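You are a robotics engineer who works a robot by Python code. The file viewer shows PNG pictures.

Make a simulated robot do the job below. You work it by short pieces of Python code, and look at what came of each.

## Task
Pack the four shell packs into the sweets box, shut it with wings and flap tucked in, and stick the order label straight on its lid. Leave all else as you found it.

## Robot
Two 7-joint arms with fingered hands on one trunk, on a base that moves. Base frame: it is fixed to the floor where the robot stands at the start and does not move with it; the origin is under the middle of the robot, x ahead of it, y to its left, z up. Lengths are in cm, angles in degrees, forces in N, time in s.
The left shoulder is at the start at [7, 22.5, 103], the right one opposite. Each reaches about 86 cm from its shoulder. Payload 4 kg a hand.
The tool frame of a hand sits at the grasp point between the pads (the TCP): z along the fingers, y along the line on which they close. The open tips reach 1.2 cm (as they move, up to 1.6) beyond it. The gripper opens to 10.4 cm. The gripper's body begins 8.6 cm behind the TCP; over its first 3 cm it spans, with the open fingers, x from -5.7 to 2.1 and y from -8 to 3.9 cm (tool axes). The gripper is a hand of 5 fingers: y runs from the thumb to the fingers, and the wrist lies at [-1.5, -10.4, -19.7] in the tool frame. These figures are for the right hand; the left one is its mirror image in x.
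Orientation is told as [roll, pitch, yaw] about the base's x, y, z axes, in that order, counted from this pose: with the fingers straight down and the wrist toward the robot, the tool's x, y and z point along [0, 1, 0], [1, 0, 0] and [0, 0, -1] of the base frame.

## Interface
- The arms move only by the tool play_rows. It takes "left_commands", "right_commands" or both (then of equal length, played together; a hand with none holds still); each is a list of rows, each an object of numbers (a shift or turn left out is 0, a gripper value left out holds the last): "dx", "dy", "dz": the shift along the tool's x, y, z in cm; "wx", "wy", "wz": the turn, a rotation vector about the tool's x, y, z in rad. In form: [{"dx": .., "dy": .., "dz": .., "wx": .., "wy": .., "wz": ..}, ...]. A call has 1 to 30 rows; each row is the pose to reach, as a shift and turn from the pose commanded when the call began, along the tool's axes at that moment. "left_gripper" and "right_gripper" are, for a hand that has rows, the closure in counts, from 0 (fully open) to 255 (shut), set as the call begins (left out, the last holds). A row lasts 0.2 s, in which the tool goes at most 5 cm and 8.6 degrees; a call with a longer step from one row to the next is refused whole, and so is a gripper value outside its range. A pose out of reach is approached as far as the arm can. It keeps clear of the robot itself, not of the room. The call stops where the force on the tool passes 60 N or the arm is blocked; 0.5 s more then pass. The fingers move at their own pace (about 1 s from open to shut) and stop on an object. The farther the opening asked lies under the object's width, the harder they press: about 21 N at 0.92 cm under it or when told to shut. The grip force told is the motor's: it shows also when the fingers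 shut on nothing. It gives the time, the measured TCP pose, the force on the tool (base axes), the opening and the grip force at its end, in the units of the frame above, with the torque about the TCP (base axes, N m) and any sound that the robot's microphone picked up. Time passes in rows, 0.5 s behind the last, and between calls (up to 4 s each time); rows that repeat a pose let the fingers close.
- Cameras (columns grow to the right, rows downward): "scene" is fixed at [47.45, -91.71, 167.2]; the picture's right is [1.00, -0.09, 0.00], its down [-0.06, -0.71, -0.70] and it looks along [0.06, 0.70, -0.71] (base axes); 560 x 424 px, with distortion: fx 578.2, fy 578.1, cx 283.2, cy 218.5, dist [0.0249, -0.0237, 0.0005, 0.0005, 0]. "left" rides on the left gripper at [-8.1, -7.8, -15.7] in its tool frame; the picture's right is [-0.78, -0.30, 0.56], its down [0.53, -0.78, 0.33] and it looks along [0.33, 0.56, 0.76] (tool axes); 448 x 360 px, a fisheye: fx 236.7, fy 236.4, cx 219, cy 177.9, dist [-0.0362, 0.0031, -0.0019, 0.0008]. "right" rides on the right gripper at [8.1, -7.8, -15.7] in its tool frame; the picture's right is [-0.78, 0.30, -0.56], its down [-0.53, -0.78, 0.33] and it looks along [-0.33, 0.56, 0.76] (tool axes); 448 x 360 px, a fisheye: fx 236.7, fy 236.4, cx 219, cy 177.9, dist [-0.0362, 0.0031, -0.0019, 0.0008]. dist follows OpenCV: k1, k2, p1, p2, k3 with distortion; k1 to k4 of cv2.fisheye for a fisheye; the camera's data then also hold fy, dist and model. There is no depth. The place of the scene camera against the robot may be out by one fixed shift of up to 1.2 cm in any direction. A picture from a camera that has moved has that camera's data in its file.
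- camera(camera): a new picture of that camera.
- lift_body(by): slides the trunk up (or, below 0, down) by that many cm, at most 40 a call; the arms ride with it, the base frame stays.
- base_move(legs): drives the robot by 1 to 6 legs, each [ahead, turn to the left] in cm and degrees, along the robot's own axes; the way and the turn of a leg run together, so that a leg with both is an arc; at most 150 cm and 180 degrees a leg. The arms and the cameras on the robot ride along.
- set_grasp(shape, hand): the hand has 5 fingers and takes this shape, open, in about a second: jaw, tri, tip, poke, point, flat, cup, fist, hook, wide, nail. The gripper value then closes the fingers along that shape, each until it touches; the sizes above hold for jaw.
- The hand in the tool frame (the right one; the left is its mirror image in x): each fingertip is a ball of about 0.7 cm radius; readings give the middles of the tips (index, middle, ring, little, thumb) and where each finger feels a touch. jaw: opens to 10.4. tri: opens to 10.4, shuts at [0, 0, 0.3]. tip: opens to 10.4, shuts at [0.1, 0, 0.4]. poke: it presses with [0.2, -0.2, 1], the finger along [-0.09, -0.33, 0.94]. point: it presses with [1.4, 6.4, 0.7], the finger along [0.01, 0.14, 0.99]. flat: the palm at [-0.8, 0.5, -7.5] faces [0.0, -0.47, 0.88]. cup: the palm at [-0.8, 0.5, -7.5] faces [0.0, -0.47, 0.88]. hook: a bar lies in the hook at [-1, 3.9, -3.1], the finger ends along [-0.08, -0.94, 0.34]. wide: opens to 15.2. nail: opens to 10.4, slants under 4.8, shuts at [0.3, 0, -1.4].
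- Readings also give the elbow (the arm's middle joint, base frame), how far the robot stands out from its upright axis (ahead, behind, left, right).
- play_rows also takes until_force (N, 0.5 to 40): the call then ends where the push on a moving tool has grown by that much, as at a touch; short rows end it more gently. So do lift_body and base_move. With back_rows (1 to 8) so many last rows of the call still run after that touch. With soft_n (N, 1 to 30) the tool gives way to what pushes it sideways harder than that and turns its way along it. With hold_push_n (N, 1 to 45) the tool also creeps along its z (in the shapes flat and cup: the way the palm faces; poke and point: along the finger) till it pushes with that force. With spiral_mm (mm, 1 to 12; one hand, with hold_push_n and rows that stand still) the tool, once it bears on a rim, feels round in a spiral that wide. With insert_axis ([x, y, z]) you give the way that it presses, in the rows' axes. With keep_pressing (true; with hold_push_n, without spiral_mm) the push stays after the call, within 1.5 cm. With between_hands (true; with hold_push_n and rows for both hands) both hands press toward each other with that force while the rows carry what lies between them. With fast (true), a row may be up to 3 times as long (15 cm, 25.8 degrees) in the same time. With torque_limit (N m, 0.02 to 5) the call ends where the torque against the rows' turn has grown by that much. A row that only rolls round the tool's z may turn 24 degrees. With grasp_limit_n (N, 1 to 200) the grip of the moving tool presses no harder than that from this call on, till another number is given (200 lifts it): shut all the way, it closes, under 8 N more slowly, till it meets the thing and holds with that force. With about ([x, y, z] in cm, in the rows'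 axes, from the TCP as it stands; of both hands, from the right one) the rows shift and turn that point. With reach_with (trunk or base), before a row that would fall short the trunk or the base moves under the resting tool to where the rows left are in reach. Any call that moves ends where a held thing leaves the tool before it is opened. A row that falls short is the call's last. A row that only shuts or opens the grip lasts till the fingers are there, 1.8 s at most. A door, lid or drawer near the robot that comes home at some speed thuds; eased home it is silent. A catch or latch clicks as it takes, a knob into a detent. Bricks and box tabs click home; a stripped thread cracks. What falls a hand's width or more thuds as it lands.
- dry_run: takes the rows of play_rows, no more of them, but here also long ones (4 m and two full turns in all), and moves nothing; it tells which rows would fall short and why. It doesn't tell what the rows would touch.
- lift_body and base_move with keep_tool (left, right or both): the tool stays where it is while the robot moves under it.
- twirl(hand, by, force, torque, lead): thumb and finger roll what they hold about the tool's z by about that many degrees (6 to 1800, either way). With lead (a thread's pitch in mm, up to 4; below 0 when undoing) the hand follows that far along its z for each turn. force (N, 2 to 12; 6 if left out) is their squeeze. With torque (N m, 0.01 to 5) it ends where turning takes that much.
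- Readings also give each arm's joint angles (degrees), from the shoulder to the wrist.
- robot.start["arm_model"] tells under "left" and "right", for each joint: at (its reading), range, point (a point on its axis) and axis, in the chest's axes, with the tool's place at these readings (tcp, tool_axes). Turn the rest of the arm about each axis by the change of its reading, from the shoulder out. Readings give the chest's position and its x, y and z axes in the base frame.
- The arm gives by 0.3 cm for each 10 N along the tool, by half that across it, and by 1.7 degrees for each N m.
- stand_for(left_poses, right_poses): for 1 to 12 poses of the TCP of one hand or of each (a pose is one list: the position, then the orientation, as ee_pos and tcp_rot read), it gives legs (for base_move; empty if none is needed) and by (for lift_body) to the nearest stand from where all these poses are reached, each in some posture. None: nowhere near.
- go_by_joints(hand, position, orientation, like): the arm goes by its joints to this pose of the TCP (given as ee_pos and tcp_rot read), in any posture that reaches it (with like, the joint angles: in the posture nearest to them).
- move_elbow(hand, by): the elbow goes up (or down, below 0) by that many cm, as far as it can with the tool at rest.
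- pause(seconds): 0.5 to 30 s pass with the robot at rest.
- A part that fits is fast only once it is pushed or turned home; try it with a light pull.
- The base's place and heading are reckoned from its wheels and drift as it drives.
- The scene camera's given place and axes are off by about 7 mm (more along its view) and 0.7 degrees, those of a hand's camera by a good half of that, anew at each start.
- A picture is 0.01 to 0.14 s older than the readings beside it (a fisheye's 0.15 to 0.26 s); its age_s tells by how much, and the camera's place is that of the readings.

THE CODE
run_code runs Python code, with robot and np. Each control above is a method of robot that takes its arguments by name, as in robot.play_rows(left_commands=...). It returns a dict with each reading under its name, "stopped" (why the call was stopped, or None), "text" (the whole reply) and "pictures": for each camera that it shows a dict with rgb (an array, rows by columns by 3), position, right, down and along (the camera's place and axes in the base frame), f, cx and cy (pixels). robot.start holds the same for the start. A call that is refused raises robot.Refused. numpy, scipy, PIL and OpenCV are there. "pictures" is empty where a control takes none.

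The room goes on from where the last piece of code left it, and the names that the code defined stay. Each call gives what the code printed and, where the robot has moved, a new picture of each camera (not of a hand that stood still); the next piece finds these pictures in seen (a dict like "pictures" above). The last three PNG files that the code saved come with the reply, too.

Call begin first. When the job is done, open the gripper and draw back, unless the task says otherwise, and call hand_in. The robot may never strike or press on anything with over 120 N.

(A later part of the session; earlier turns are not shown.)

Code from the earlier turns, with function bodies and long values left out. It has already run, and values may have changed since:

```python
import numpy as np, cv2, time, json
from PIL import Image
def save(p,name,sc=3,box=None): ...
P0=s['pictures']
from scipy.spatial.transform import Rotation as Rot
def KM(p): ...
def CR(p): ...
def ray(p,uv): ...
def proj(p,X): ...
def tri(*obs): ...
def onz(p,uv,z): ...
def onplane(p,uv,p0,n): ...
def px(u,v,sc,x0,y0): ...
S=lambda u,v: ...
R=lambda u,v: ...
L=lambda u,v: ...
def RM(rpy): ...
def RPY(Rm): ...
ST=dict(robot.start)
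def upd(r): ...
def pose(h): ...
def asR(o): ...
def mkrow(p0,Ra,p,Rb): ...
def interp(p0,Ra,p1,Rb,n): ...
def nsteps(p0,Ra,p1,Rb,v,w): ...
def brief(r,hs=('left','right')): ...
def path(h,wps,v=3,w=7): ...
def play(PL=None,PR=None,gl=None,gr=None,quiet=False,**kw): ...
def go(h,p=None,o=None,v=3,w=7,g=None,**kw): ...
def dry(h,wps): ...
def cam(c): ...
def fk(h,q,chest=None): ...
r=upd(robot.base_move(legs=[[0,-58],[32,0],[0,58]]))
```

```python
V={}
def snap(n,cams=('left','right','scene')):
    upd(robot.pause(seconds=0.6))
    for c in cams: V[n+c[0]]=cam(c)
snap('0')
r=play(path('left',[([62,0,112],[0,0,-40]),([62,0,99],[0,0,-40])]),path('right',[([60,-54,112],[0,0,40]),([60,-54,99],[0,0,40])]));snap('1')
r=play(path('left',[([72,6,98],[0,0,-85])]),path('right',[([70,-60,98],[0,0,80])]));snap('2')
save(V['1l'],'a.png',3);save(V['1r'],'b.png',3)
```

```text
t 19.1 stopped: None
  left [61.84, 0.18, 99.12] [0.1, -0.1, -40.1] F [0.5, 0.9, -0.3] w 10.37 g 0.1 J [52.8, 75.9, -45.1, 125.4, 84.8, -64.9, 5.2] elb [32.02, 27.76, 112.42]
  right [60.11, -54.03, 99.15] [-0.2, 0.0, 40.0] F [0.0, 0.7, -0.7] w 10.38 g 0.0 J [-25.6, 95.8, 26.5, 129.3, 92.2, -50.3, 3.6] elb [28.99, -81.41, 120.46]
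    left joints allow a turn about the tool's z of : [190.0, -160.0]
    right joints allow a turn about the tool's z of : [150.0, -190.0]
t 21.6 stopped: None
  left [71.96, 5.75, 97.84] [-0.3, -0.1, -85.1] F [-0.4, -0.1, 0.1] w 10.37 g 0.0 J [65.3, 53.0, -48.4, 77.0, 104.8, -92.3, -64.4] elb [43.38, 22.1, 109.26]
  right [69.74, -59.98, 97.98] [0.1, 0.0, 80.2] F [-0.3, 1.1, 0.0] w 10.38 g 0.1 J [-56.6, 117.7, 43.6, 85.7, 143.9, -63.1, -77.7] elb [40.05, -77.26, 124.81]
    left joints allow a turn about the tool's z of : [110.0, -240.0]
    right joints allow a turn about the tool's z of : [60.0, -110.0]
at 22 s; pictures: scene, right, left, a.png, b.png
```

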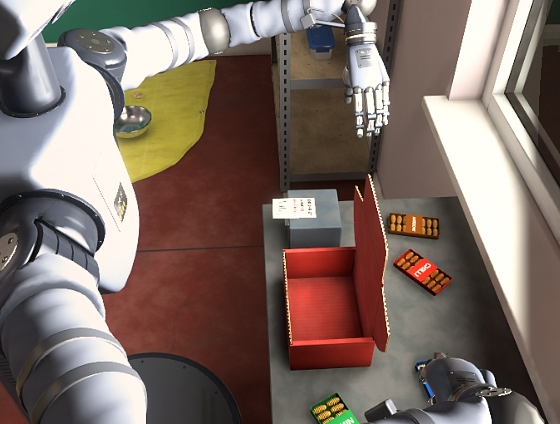

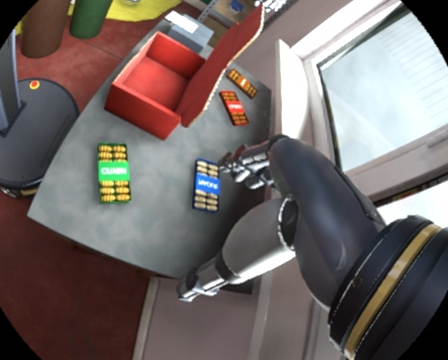

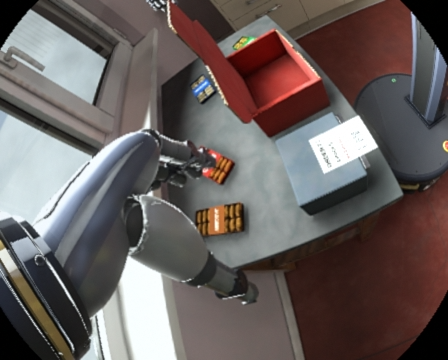

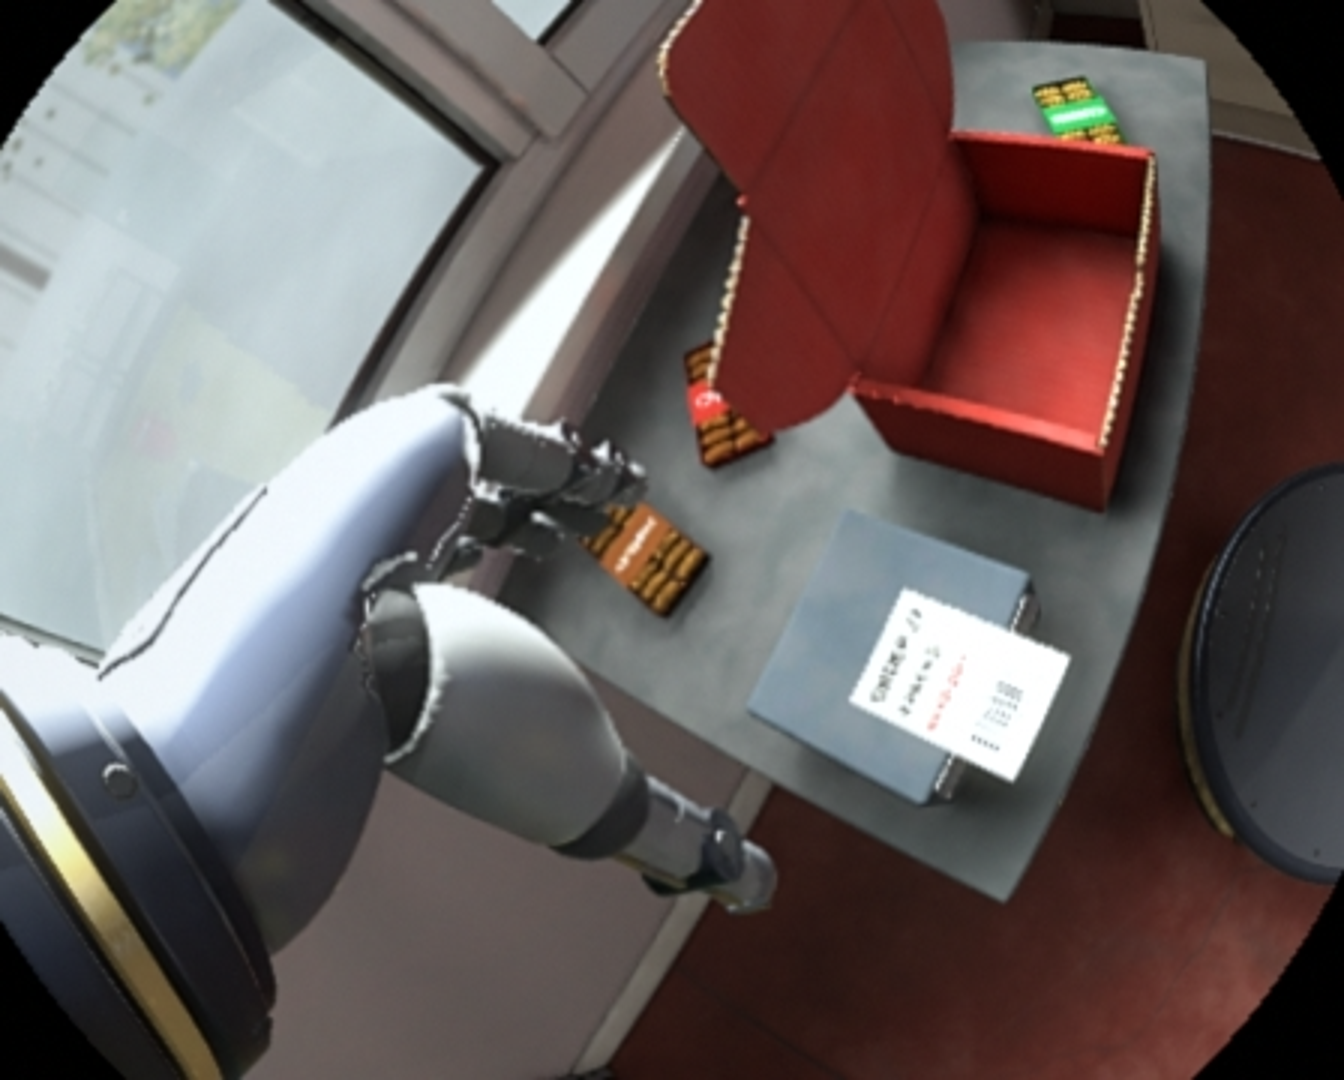

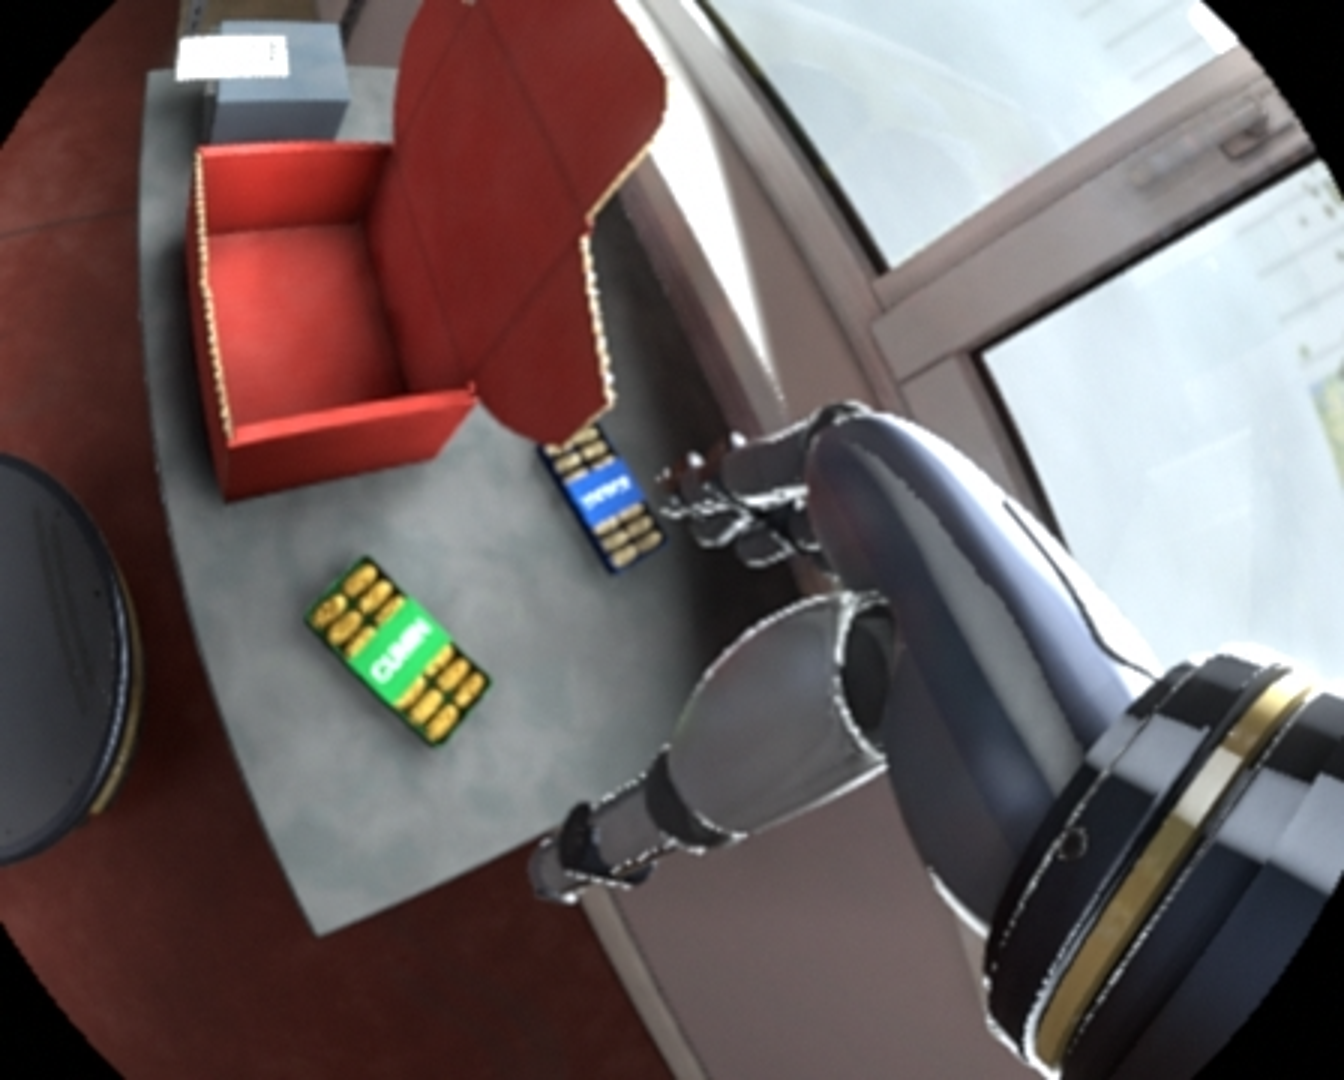

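```python
save(V['2l'],'a.png',4,(140,0,448,280));save(V['2r'],'b.png',4,(10,0,320,300));save(V['0r'],'c.png',4,(0,40,280,360))
```

```text
at 22 s; pictures: a.png, b.png, c.png
```

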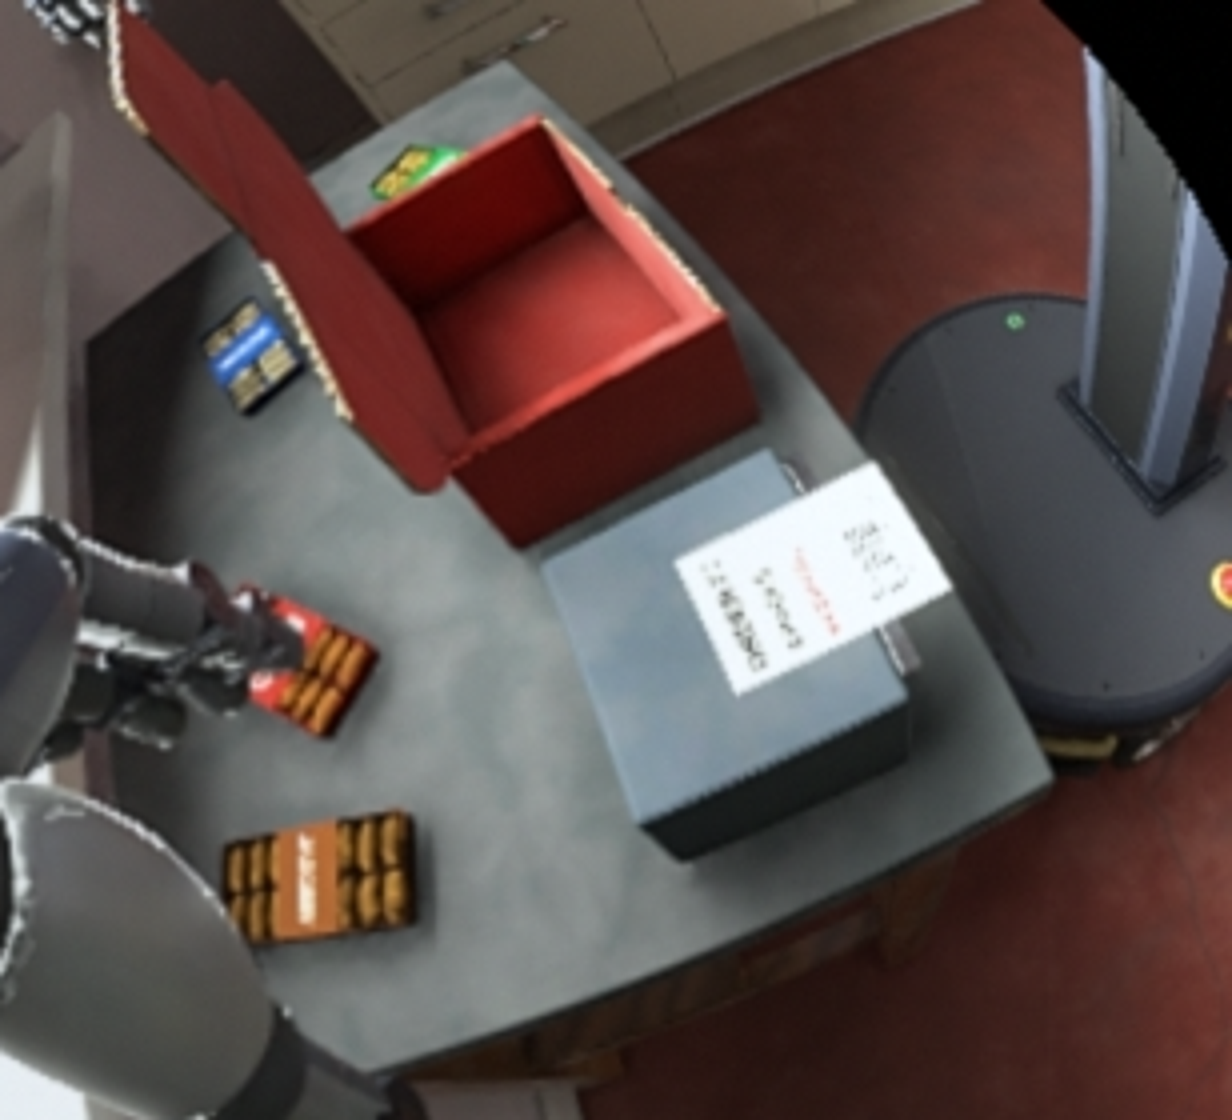

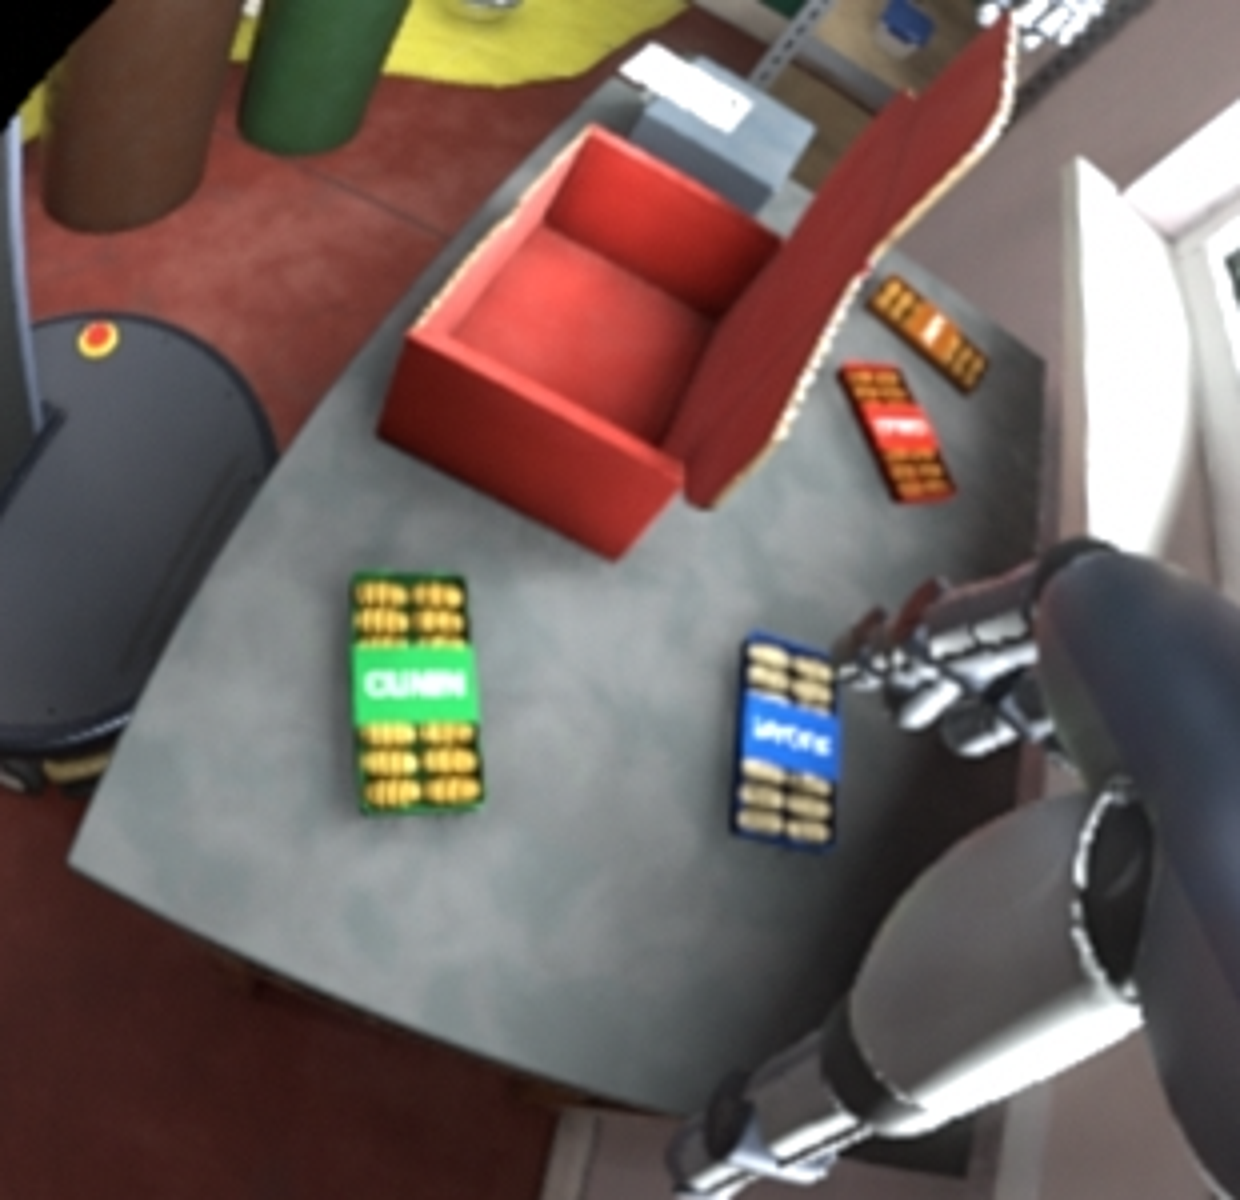

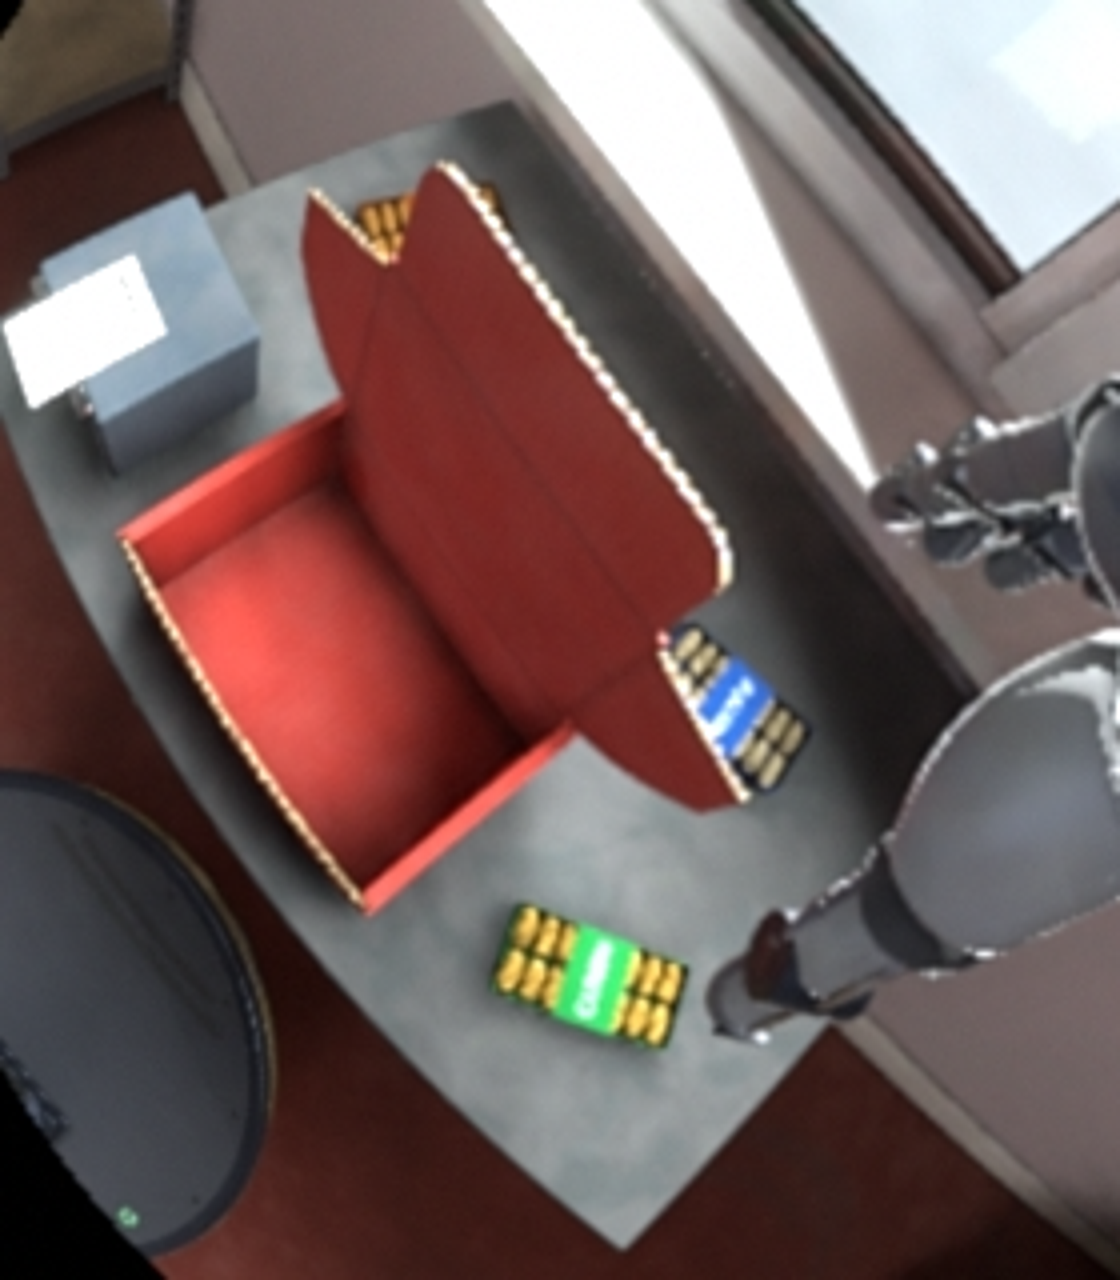

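```python
save(V['0l'],'d.png',4,(170,40,448,345))
```

```text
at 22 s; pictures: d.png
```

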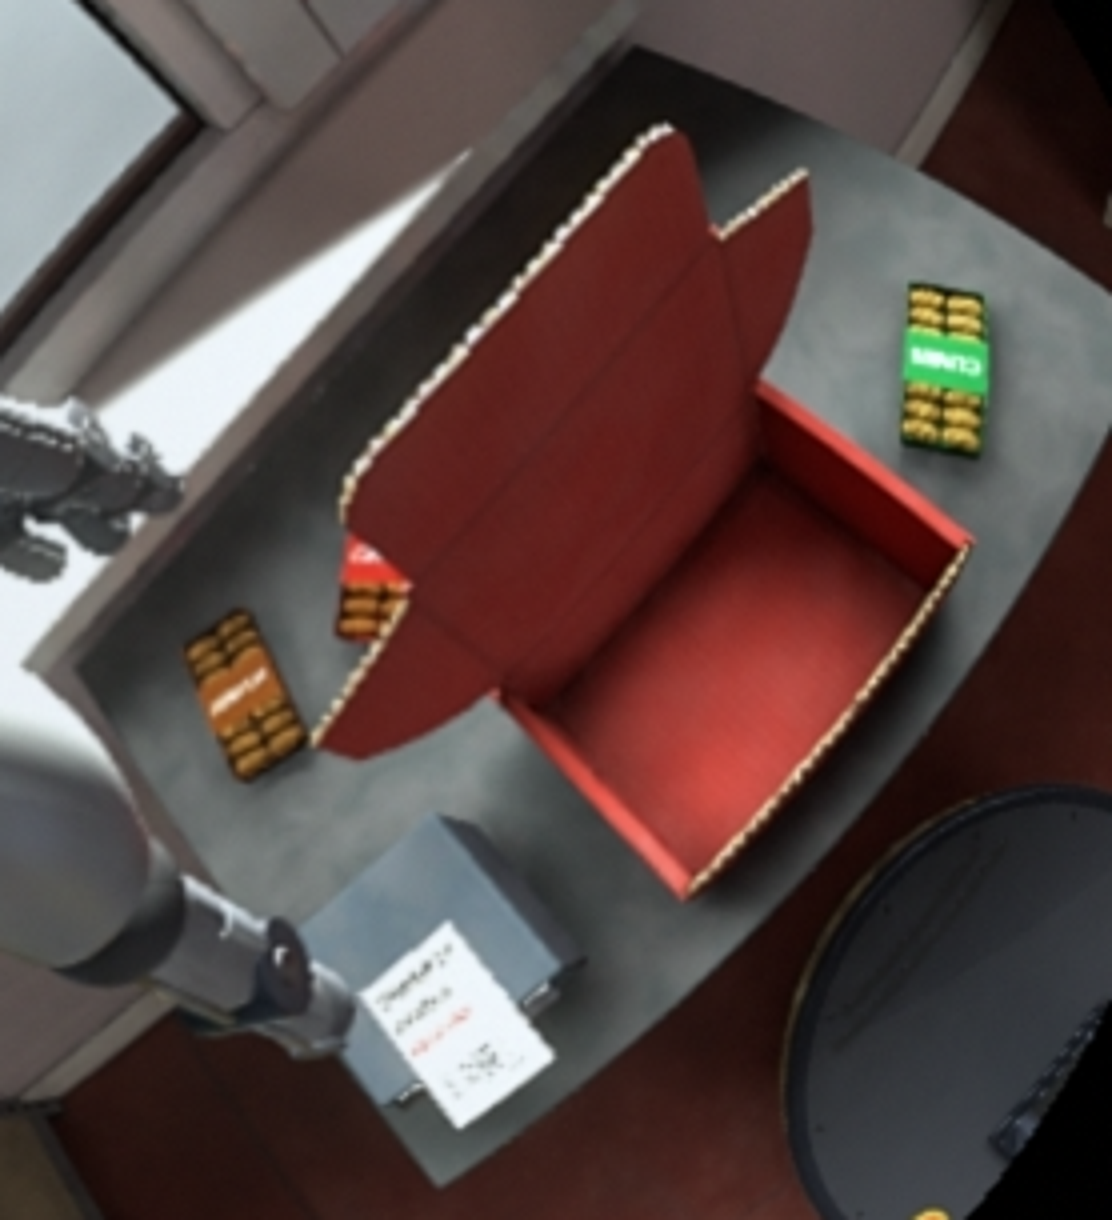

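```python
from scipy.optimize import least_squares
V['S']=P0['scene'];V['Pr']=P0['right'];V['Pl']=P0['left']
crop={'S':(4,240,150),'Pr':(4,20,10),'Pl':(4,230,0),'0l':(4,170,40),'0r':(4,0,40),'1l':(3,0,0),'1r':(3,0,0),'2l':(4,140,0),'2r':(4,10,0)}
O={
'tabFL':{'S':(90,217),'Pr':(48,408),'Pl':(468,1075),'0l':(440,1186),'1l':(1005,900),'1r':(148,72),'2l':(1053,778)},
'tabFR':{'0r':(624,1250),'1l':(1204,60),'1r':(319,936),'2l':(505,60),'2r':(68,860)},
'tabBL':{'Pr':(497,74),'Pl':(115,392),'0l':(75,668),'0r':(512,100),'2r':(1045,362)},
'tabBR':{'0l':(633,45),'2l':(87,345)},
'dBL':{'S':(386,156),'Pr':(302,187),'Pl':(373,678),'0r':(192,192),'1l':(748,708),'1r':(338,25),'2l':(640,822),'2r':(816,127)},
'dBR':{'S':(405,311),'Pr':(445,302),'Pl':(592,546),'0l':(440,815),'0r':(258,336),'1l':(850,510),'1r':(349,98),'2l':(541,561)},
'dFR':{'S':(200,316),'Pr':(322,417),'Pl':(727,757),'0r':(99,421),'1l':(1029,575),'2l':(769,449)},
'dFL':{'S':(191,160),'Pr':(161,292),'Pl':(482,902),'0l':(386,1106),'1l':(924,803),'2l':(908,699),'0r':(41,263)},
'lFL':{'S':(129,196),'Pr':(147,354),'Pl':(584,947),'0l':(460,1129),'0r':(2,322),'1l':(1014,781),'1r':(180,38),'2l':(952,591),'2r':(652,44)},
'lFR':{'S':(132,275),'Pr':(232,424),'Pl':(711,866),'0l':(555,1055),'0r':(30,408),'1l':(1070,656),'1r':(177,80),'2l':(873,461),'2r':(620,69)},
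'lBL':{'S':(300,192),'Pr':(273,252),'Pl':(483,741),'0l':(359,993),'0r':(134,254),'1l':(850,700),'1r':(286,36),'2l':(738,695),'2r':(753,103)},
'lBR':{'S':(305,270),'Pr':(351,312),'Pl':(606,669),'0l':(448,921),'0r':(167,333),'1l':(904,588),'1r':(288,76),'2l':(675,562),'2r':(729,132)},
'bFLt':{'S':(172,397),'Pr':(413,508),'0l':(686,900),'0r':(119,531),'1l':(1104,456),'1r':(197,147),'2l':(726,316),'2r':(592,125)},
'bFRt':{'S':(200,783),'Pr':(789,778),'0l':(974,541),'0r':(368,915),'1l':(1155,150),'1r':(229,446),'2l':(540,115),'2r':(411,336)},
'bFRb':{'S':(202,880),'Pr':(712,810),'1r':(227,501),'2r':(378,436)},
'bFLb':{'Pr':(382,582),'Pl':(824,755),'1l':(1104,511),'2l':(761,418)},
'bBRb':{'S':(522,863),'1r':(433,458),'2r':(614,562)},
'bBLb':{'Pl':(660,520),'1l':(891,449),'2l':(521,548)},
'bBRt':{'S':(539,768),'0r':(576,733),'1r':(474,402),'2r':(682,477)},
'bBLt':{'0l':(496,697),'1l':(851,391),'2l':(449,466),'Pl':(667,427)},
'wLt':{'S':(465,143),'Pr':(560,127),'Pl':(563,322),'0l':(315,742),'0r':(314,190),'1l':(710,384),'2l':(347,415)},
'wRt':{'S':(597,740),'0l':(804,173),'0r':(745,798),'1r':(610,404),'2l':(224,80),'2r':(781,437)},
'lidL':{'Pr':(718,170),'Pl':(692,172),'0l':(406,587),'0r':(394,257),'1l':(742,203),'2r':(910,93)},
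'lidR':{'S':(570,543),'Pr':(1030,433),'0l':(714,229),'0r':(663,637),'1r':(588,226),'2r':(866,270)},
'gr1':{'S':(280,1033),'0l':(982,452),'0r':(491,988),'1r':(304,613),'2r':(351,575)},
'gr2':{'S':(387,972),'0l':(901,444),'0r':(518,902),'1r':(365,555),'2r':(466,575)},
'gr3':{'0l':(909,282),'0r':(690,961),'1r':(493,682),'2r':(486,806),'1l':(1033,85)},
'gr4':{'0l':(984,293),'0r':(668,1051),'1r':(437,747),'2r':(362,812),'1l':(1086,77)},
'bl1':{'S':(700,853),'2r':(750,632),'1r':(540,447)},
'bl3':{'S':(930,1045),'2r':(833,851),'1r':(666,540),'0r':(812,728)},
'bl4':{'S':(803,1078),'2r':(734,836),'1r':(616,574)},
'sillL':{'S':(736,-212),'0l':(24,664),'2r':(1078,157)},
}
def corr(p,c):
    q=dict(p);Rc=CR(p);u,_,vt=np.linalg.svd(Rc);Rc=u@vt
    q['position']=np.array(p['position'])+Rc@c[:3];Rn=Rc@Rot.from_rotvec(np.radians(c[3:6])).as_matrix()
    q['right'],q['down'],q['along']=Rn.T;return q
def wcorr(p,b):
    q=dict(p);Rz=Rot.from_euler('z',b[2],degrees=True).as_matrix()
    q['position']=Rz@np.array(p['position'])+[b[0],b[1],0]
    for k in('right','down','along'):q[k]=Rz@np.array(p[k])
    return q
names=list(O);vs=list(crop)
X0=np.array([tri(*[(V[v],px(*uv,*crop[v])) for v,uv in O[n].items()])[0] for n in names])
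def cams(x):
    C={}
    for i,v in enumerate(vs):
        c=x[12:18] if v=='S' else (x[:6] if v[-1]=='l' else x[6:12])
        p=corr(V[v],c+ (x[21+6*i:27+6*i] if v!='S' else 0))
        if v[0]=='P':p=wcorr(p,x[18:21])
        C[v]=p
    return C
nv=21+6*len(vs)
def res(x):
    C=cams(x);X=x[nv:].reshape(-1,3);r=[]
    for v in vs:
        idx=[i for i,n in enumerate(names) if v in O[n]]
        r.append(((proj(C[v],X[idx])-np.array([px(*O[names[i]][v],*crop[v]) for i in idx]))/0.5).ravel())
    r.append(x[:12]/0.35);r.append(x[12:18]/1.5);r.append(x[18:21]/1.5);r.append(x[21:nv]/0.08)
    return np.concatenate(r)
sol=least_squares(res,np.r_[np.zeros(nv),X0.ravel()],loss='soft_l1')
x=sol.x;print('L',x[:6],'R',x[6:12],'S',x[12:18],'base',x[18:21],'rms',np.sqrt(np.mean(sol.fun**2)))
PT=dict(zip(names,x[nv:].reshape(-1,3)));C=cams(x)
for n in names: print(n,PT[n],{v:round(float(np.linalg.norm(proj(C[v],PT[n])[0]-px(*uv,*crop[v]))),1) for v,uv in O[n].items()})
CAL={'left':x[:6].copy(),'right':x[6:12].copy(),'scene':x[12:18].copy()}
```

```text
L [-0.09  0.06  0.57 -0.29 -0.23 -0.11] R [ 0.35  0.13 -0.12 -0.03  0.51  0.35] S [ 1.38 -0.37 -0.06  0.26 -0.22  0.48] base [0.08 0.47 0.22] rms 4.966281095360328
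tabFL [52.23  6.46 73.86] {'S': 0.3, 'Pr': 0.4, 'Pl': 0.2, '0l': 0.3, '1l': 0.2, '1r': 0.5, '2l': 0.1}
tabFR [ 49.83 -62.59  73.94] {'0r': 0.3, '1l': 0.5, '1r': 0.6, '2l': 0.3, '2r': 0.7}
tabBL [99.04  4.64 73.9 ] {'Pr': 0.2, 'Pl': 0.1, '0l': 0.5, '0r': 0.1, '2r': 0.4}
tabBR [ 96.62 -63.86  73.94] {'0l': 0.2, '2l': 0.2}
dBL [68.46  1.92 81.36] {'S': 0.3, 'Pr': 0.7, 'Pl': 0.3, '0r': 0.2, '1l': 0.1, '1r': 0.3, '2l': 0.4, '2r': 0.3}
dBR [67.61 -9.82 81.25] {'S': 0.4, 'Pr': 0.7, 'Pl': 0.9, '0l': 0.8, '0r': 0.2, '1l': 0.4, '1r': 1.0, '2l': 1.6}
dFR [57.08 -9.19 81.25] {'S': 0.1, 'Pr': 0.2, 'Pl': 0.7, '0r': 0.2, '1l': 0.4, '2l': 0.2}
dFL [57.78  2.57 81.24] {'S': 0.6, 'Pr': 0.8, 'Pl': 0.8, '0l': 0.6, '1l': 0.3, '2l': 0.2, '0r': 0.5}
lFL [54.17  0.   81.54] {'S': 0.4, 'Pr': 0.1, 'Pl': 0.6, '0l': 0.1, '0r': 0.4, '1l': 0.1, '1r': 0.3, '2l': 0.7, '2r': 0.2}
lFR [53.85 -6.11 81.54] {'S': 0.3, 'Pr': 0.3, 'Pl': 0.2, '0l': 0.6, '0r': 0.5, '1l': 0.1, '1r': 0.3, '2l': 0.2, '2r': 0.3}
lBL [63.33 -0.57 81.58] {'S': 0.7, 'Pr': 0.1, 'Pl': 0.1, '0l': 0.4, '0r': 0.1, '1l': 0.1, '1r': 0.2, '2l': 0.6, '2r': 0.3}
lBR [62.92 -6.64 81.56] {'S': 0.4, 'Pr': 0.6, 'Pl': 0.4, '0l': 0.3, '0r': 0.4, '1l': 0.2, '1r': 0.1, '2l': 0.2, '2r': 0.3}
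bFLt [ 55.06 -15.64  82.34] {'S': 0.1, 'Pr': 0.5, '0l': 0.4, '0r': 0.4, '1l': 0.9, '1r': 0.3, '2l': 0.1, '2r': 0.5}
bFRt [ 54.26 -37.7   82.24] {'S': 0.6, 'Pr': 0.8, '0l': 0.2, '0r': 0.6, '1l': 0.6, '1r': 0.3, '2l': 0.4, '2r': 1.1}
bFRb [ 54.42 -37.58  74.34] {'S': 0.7, 'Pr': 0.2, '1r': 0.5, '2r': 0.3}
bFLb [ 55.05 -15.8   74.55] {'Pr': 0.5, 'Pl': 1.2, '1l': 0.1, '2l': 0.4}
bBRb [ 68.76 -38.13  74.3 ] {'S': 0.2, '1r': 0.3, '2r': 0.6}
bBLb [ 69.38 -16.08  74.84] {'Pl': 0.2, '1l': 0.8, '2l': 0.7}
bBRt [ 68.7  -38.13  82.18] {'S': 0.5, '0r': 0.2, '1r': 0.2, '2r': 1.2}
bBLt [ 69.41 -16.1   82.59] {'0l': 1.6, '1l': 0.2, '2l': 0.0, 'Pl': 0.5}
wLt [ 69.72 -10.39  93.18] {'S': 0.2, 'Pr': 0.6, 'Pl': 0.1, '0l': 0.2, '0r': 0.5, '1l': 0.6, '2l': 0.6}
wRt [ 68.54 -44.08  93.1 ] {'S': 0.4, '0l': 1.0, '0r': 0.3, '1r': 1.3, '2l': 0.6, '2r': 0.6}
lidL [ 69.53 -17.67  96.31] {'Pr': 0.3, 'Pl': 0.0, '0l': 0.3, '0r': 0.2, '1l': 0.2, '2r': 3.9}
lidR [ 68.87 -36.82  96.13] {'S': 1.3, 'Pr': 0.8, '0l': 0.5, '0r': 0.5, '1r': 0.4, '2r': 0.6}
gr1 [ 56.84 -45.62  75.12] {'S': 0.2, '0l': 0.2, '0r': 0.0, '1r': 0.5, '2r': 0.6}
gr2 [ 61.75 -43.21  75.  ] {'S': 0.2, '0l': 1.4, '0r': 0.7, '1r': 0.6, '2r': 0.7}
gr3 [ 66.44 -53.2   75.15] {'0l': 0.1, '0r': 1.2, '1r': 0.1, '2r': 0.2, '1l': 1.2}
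gr4 [ 61.45 -55.56  75.1 ] {'0l': 0.7, '0r': 0.7, '1r': 0.9, '2r': 0.3, '1l': 0.2}
bl1 [ 76.49 -39.23  75.53] {'S': 0.7, '2r': 0.1, '1r': 1.2}
bl3 [ 83.97 -48.69  75.02] {'S': 0.3, '2r': 0.8, '1r': 0.3, '0r': 0.3}
bl4 [ 78.2  -49.72  75.22] {'S': 0.4, '2r': 2.1, '1r': 0.2}
sillL [84.37 -1.69 94.33] {'S': 51.0, '0l': 1.2, '2r': 2.8}
at 22 s; pictures: none, as the robot has not moved
```

```python
sill=O.pop('sillL');del O['lidL']['2r'];names=list(O)
X0=np.array([PT[n] for n in names])
sol=least_squares(res,np.r_[x[:nv],X0.ravel()],loss='soft_l1');x=sol.x
print('L',x[:6],'R',x[6:12],'S',x[12:18],'base',x[18:21],'rms',np.sqrt(np.mean(sol.fun**2)))
PT=dict(zip(names,x[nv:].reshape(-1,3)));C=cams(x)
for n in names: print(n,PT[n])
CAL={'left':x[:6].copy(),'right':x[6:12].copy(),'scene':x[12:18].copy()}
print(tri((C['S'],(424,97)),(C['2r'],px(1078,157,*crop['2r']))))
print(tri((C['0l'],px(633,10,*crop['0l'])),(C['2l'],px(65,113,*crop['2l']))))
def ortho(p,z,xr,yr,sc=20,grid=2):
    # picture up = +x, left = +y
    xs=xr[1]-(np.arange(int((xr[1]-xr[0])*sc))+.5)/sc;ys=yr[1]-(np.arange(int((yr[1]-yr[0])*sc))+.5)/sc
    XX,YY=np.meshgrid(xs,ys,indexing='ij');uv=proj(p,np.stack([XX.ravel(),YY.ravel(),np.full(XX.size,z)],1)).reshape(*XX.shape,2).astype(np.float32)
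    im=cv2.remap(p['rgb'],uv[...,0],uv[...,1],cv2.INTER_CUBIC).copy()
    if grid:
        ov=im.copy()
        for gx in np.arange(np.ceil(xr[0]/grid)*grid,xr[1],grid):
            v=int((xr[1]-gx)*sc);cv2.line(ov,(0,v),(im.shape[1],v),(0,255,255),1);cv2.putText(im,'%g'%gx,(0,v-2),0,0.4,(255,255,0),1);cv2.putText(ov,'%g'%gx,(0,v-2),0,0.4,(255,255,0),1)
        for gy in np.arange(np.ceil(yr[0]/grid)*grid,yr[1],grid):
            u=int((yr[1]-gy)*sc);cv2.line(ov,(u,0),(u,im.shape[0]),(0,255,255),1);cv2.putText(im,'%g'%gy,(u+1,10),0,0.4,(255,255,0),1);cv2.putText(ov,'%g'%gy,(u+1,10),0,0.4,(255,255,0),1)
        im=cv2.addWeighted(im,0.75,ov,0.25,0)
    return im
Image.fromarray(np.vstack([ortho(C[v],75.3,(73,94),(-56,2),20) for v in('S','2r','1l')])).save('a.png')
```

```text
L [-0.1   0.06  0.62 -0.3  -0.17 -0.12] R [ 0.33  0.13 -0.1  -0.04  0.52  0.32] S [ 1.14 -0.47 -0.24  0.21 -0.1   0.44] base [0.09 0.48 0.21] rms 0.7421202032181815
tabFL [52.23  6.45 73.83]
tabFR [ 49.83 -62.61  73.9 ]
tabBL [99.    4.62 73.87]
tabBR [ 96.62 -63.9   73.83]
dBL [68.46  1.91 81.33]
dBR [67.61 -9.82 81.23]
dFR [57.08 -9.19 81.23]
dFL [57.78  2.56 81.21]
lFL [54.17 -0.01 81.5 ]
lFR [53.85 -6.12 81.51]
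lBL [63.33 -0.58 81.55]
lBR [62.92 -6.64 81.53]
bFLt [ 55.05 -15.64  82.31]
bFRt [ 54.26 -37.7   82.21]
bFRb [ 54.42 -37.59  74.3 ]
bFLb [ 55.05 -15.81  74.53]
bBRb [ 68.78 -38.13  74.24]
bBLb [ 69.39 -16.1   74.78]
bBRt [ 68.7  -38.13  82.13]
bBLt [ 69.41 -16.1   82.55]
wLt [ 69.72 -10.39  93.16]
wRt [ 68.54 -44.08  93.07]
lidL [ 69.54 -17.67  96.28]
lidR [ 68.87 -36.81  96.1 ]
gr1 [ 56.84 -45.63  75.06]
gr2 [ 61.75 -43.22  74.95]
gr3 [ 66.44 -53.21  75.11]
gr4 [ 61.45 -55.57  75.07]
bl1 [ 76.53 -39.21  75.44]
bl3 [ 84.04 -48.7   74.9 ]
bl4 [ 78.27 -49.73  75.09]
(array([96.21, 32.78, 82.97]), array([0.15, 0.15]))
(array([ 77.36, -45.27,  98.12]), array([0.4, 0.4]))
at 22 s; pictures: a.png
```

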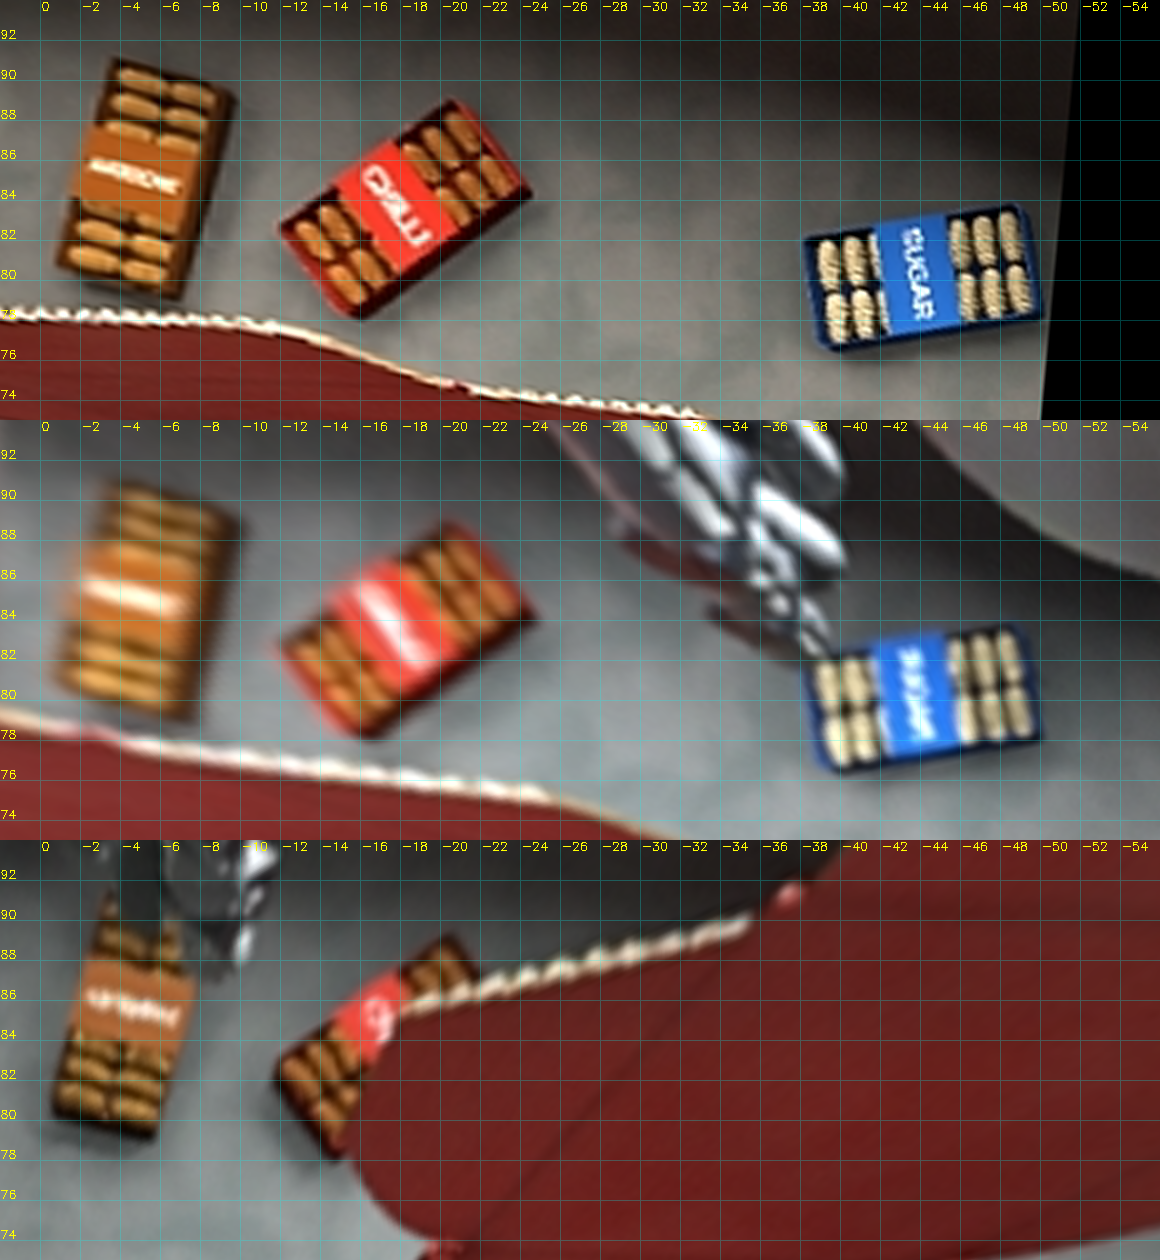

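```python
def camc(c): return corr(cam(c),CAL[c])
def look(*cs):
    upd(robot.pause(seconds=0.5)); return [camc(c) for c in cs]
def tips(h):
    p,Rm=pose(h);return np.array([p+Rm@np.array(t) for t in ST[h+'_fingertips']])
PK={'g':(61.62,-49.4,-65),'b':(80.2,-44.0,-81),'o':(85.2,-4.9,-14.5),'r':(83.65,-17.8,-52.8)}
ZT=73.9
def gpose(h,k,yaw,z,off=0.7):
    Rm=RM([0,0,yaw]);sg=1 if h=='right' else -1
    return np.array([PK[k][0],PK[k][1],z])+sg*off*Rm[:,0],Rm
p,Rm=gpose('right','g',25,82)
r=play(None,path('right',[([60,-56,92],[0,0,25]),(p,Rm)]),gr=70)
print(ST['right_fingertips'],tips('right'))
a,=look('right')
Image.fromarray(ortho(a,75.2,(52,72),(-60,-38),40)).save('a.png')
```

```text
t 25.4 stopped: None
  right [61.33, -48.67, 82.07] [0.1, 0.0, 24.7] F [0.1, 0.2, 0.7] w 7.57 g 0.1 J [-66.5, 124.1, 26.2, 127.2, 17.3, -32.7, 90.6] elb [43.76, -75.08, 123.27]
    right joints allow a turn about the tool's z of : [40.0, -90.0]
[[0.64, 4.54, 0.38], [-1.07, 4.46, 0.45], [-2.72, 4.56, -0.02], [-4.24, 4.5, -1.35], [-0.02, -4.57, 0.34]] [[ 65.19 -46.19  81.69]
 [ 65.83 -47.78  81.62]
 [ 66.61 -49.24  82.09]
 [ 67.19 -50.64  83.41]
 [ 57.19 -50.6   81.73]]
at 26 s; pictures: scene, right, a.png
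```

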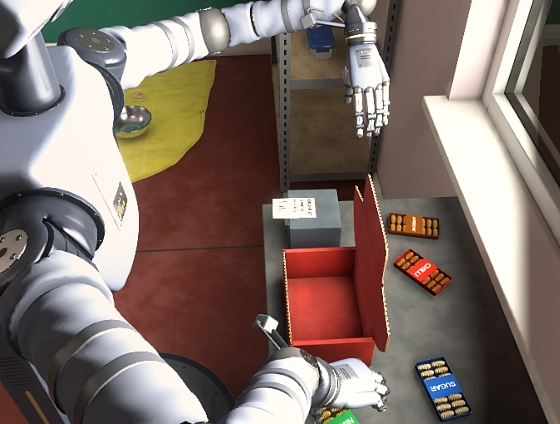

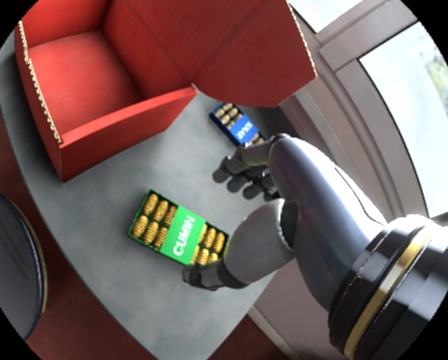

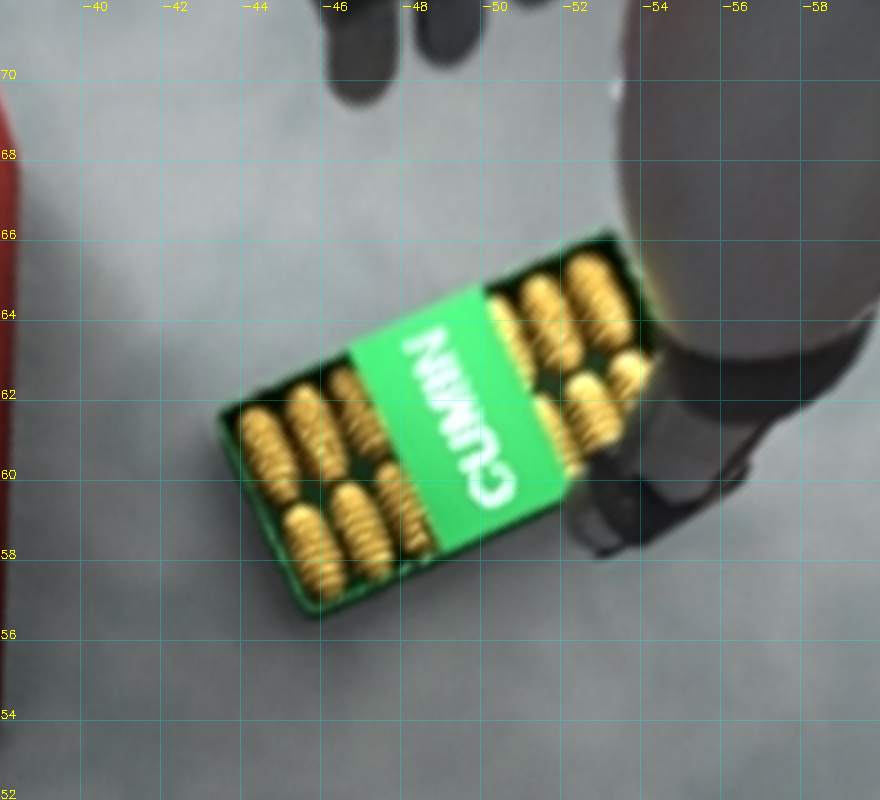

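```python
p,Rm=gpose('right','g',25,77);go('right',p,Rm,v=1.5)
p,Rm=gpose('right','g',25,74.5);r=go('right',p,Rm,v=0.15,until_force=3);print(r['text'])
```

```text
t 27.1 stopped: None
  right [61.37, -48.78, 77.83] [0.1, -0.2, 25.1] F [0.0, 0.4, 0.9] w 7.57 g 0.0 J [-66.2, 146.1, 8.9, 122.4, -16.2, -34.2, 138.6] elb [51.28, -66.48, 126.34]
    right hand out of reach, approached as far as the arm can : row 4 (row 4: joint 1, 2 at its end (1 is at the shoulder); short by 1.0 cm and 0.0 degrees)
    right joints allow a turn about the tool's z of : [0.0, -20.0]
t 27.9 stopped: None
  right [61.32, -48.75, 77.75] [0.1, -0.1, 25.1] F [-0.7, -0.4, -0.8] w 7.57 g 0.0 J [-66.3, 145.9, 8.9, 122.5, -16.1, -34.2, 138.3] elb [51.1, -66.44, 126.27]
    right hand out of reach, approached as far as the arm can : row 3 (row 3: joint 1, 2 at its end (1 is at the shoulder); short by 0.3 cm and 0.0 degrees)
    right joints allow a turn about the tool's z of : [0.0, -20.0]
time: 27.9
left_ee_pos: [72.01, 5.77, 97.79]
left_tcp_rot: [-0.3, 0.0, -85.0]
left_wrist_force: [-0.7, -0.1, 1.7]
left_torque: [-0.03, 0.02, -0.02]
left_width: 10.37
left_grip_force: 0.1
left_shape: jaw
left_fingertips: [[-0.57, 5.87, 0.35], [1.04, 5.89, 0.42], [2.8, 6.0, -0.07], [4.26, 5.66, -1.98], [-0.06, -5.91, 0.17]]
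left_joint angles: [65.2, 53.0, -48.4, 77.0, 104.8, -92.2, -64.3]
left_elbow: [43.11, 22.01, 109.62]
right_ee_pos: [61.32, -48.75, 77.75]
right_tcp_rot: [0.1, -0.1, 25.1]
right_wrist_force: [-0.7, -0.4, -0.8]
right_torque: [0.03, 0.0, -0.03]
right_width: 7.57
right_grip_force: 0.0
right_shape: jaw
right_fingertips: [[0.64, 4.54, 0.38], [-1.07, 4.46, 0.45], [-2.72, 4.56, -0.02], [-4.24, 4.5, -1.35], [-0.02, -4.57, 0.34]]
right_joint angles: [-66.3, 145.9, 8.9, 122.5, -16.1, -34.2, 138.3]
right_elbow: [51.1, -66.44, 126.27]
right hand out of reach, approached as far as the arm can: row 3 (row 3: joint 1, 2 at its end (1 is at the shoulder); short by 0.3 cm and 0.0 degrees)
right joints allow a turn about the tool's z of: [0.0, -20.0]
trunk travel left (down, up): [-66.6, 27.4]
robot x, y, heading: [17.26, -26.27, 1.0]
stands out: [61.5, 27.0, 55.5, 48.3]
chest position: [17.47, -26.29, 116.86]
chest axes: [[0.9998, 0.0178, -0.0003], [-0.0178, 0.9998, -0.0001], [0.0003, 0.0001, 1.0]]
at 28 s; pictures: scene, right
```

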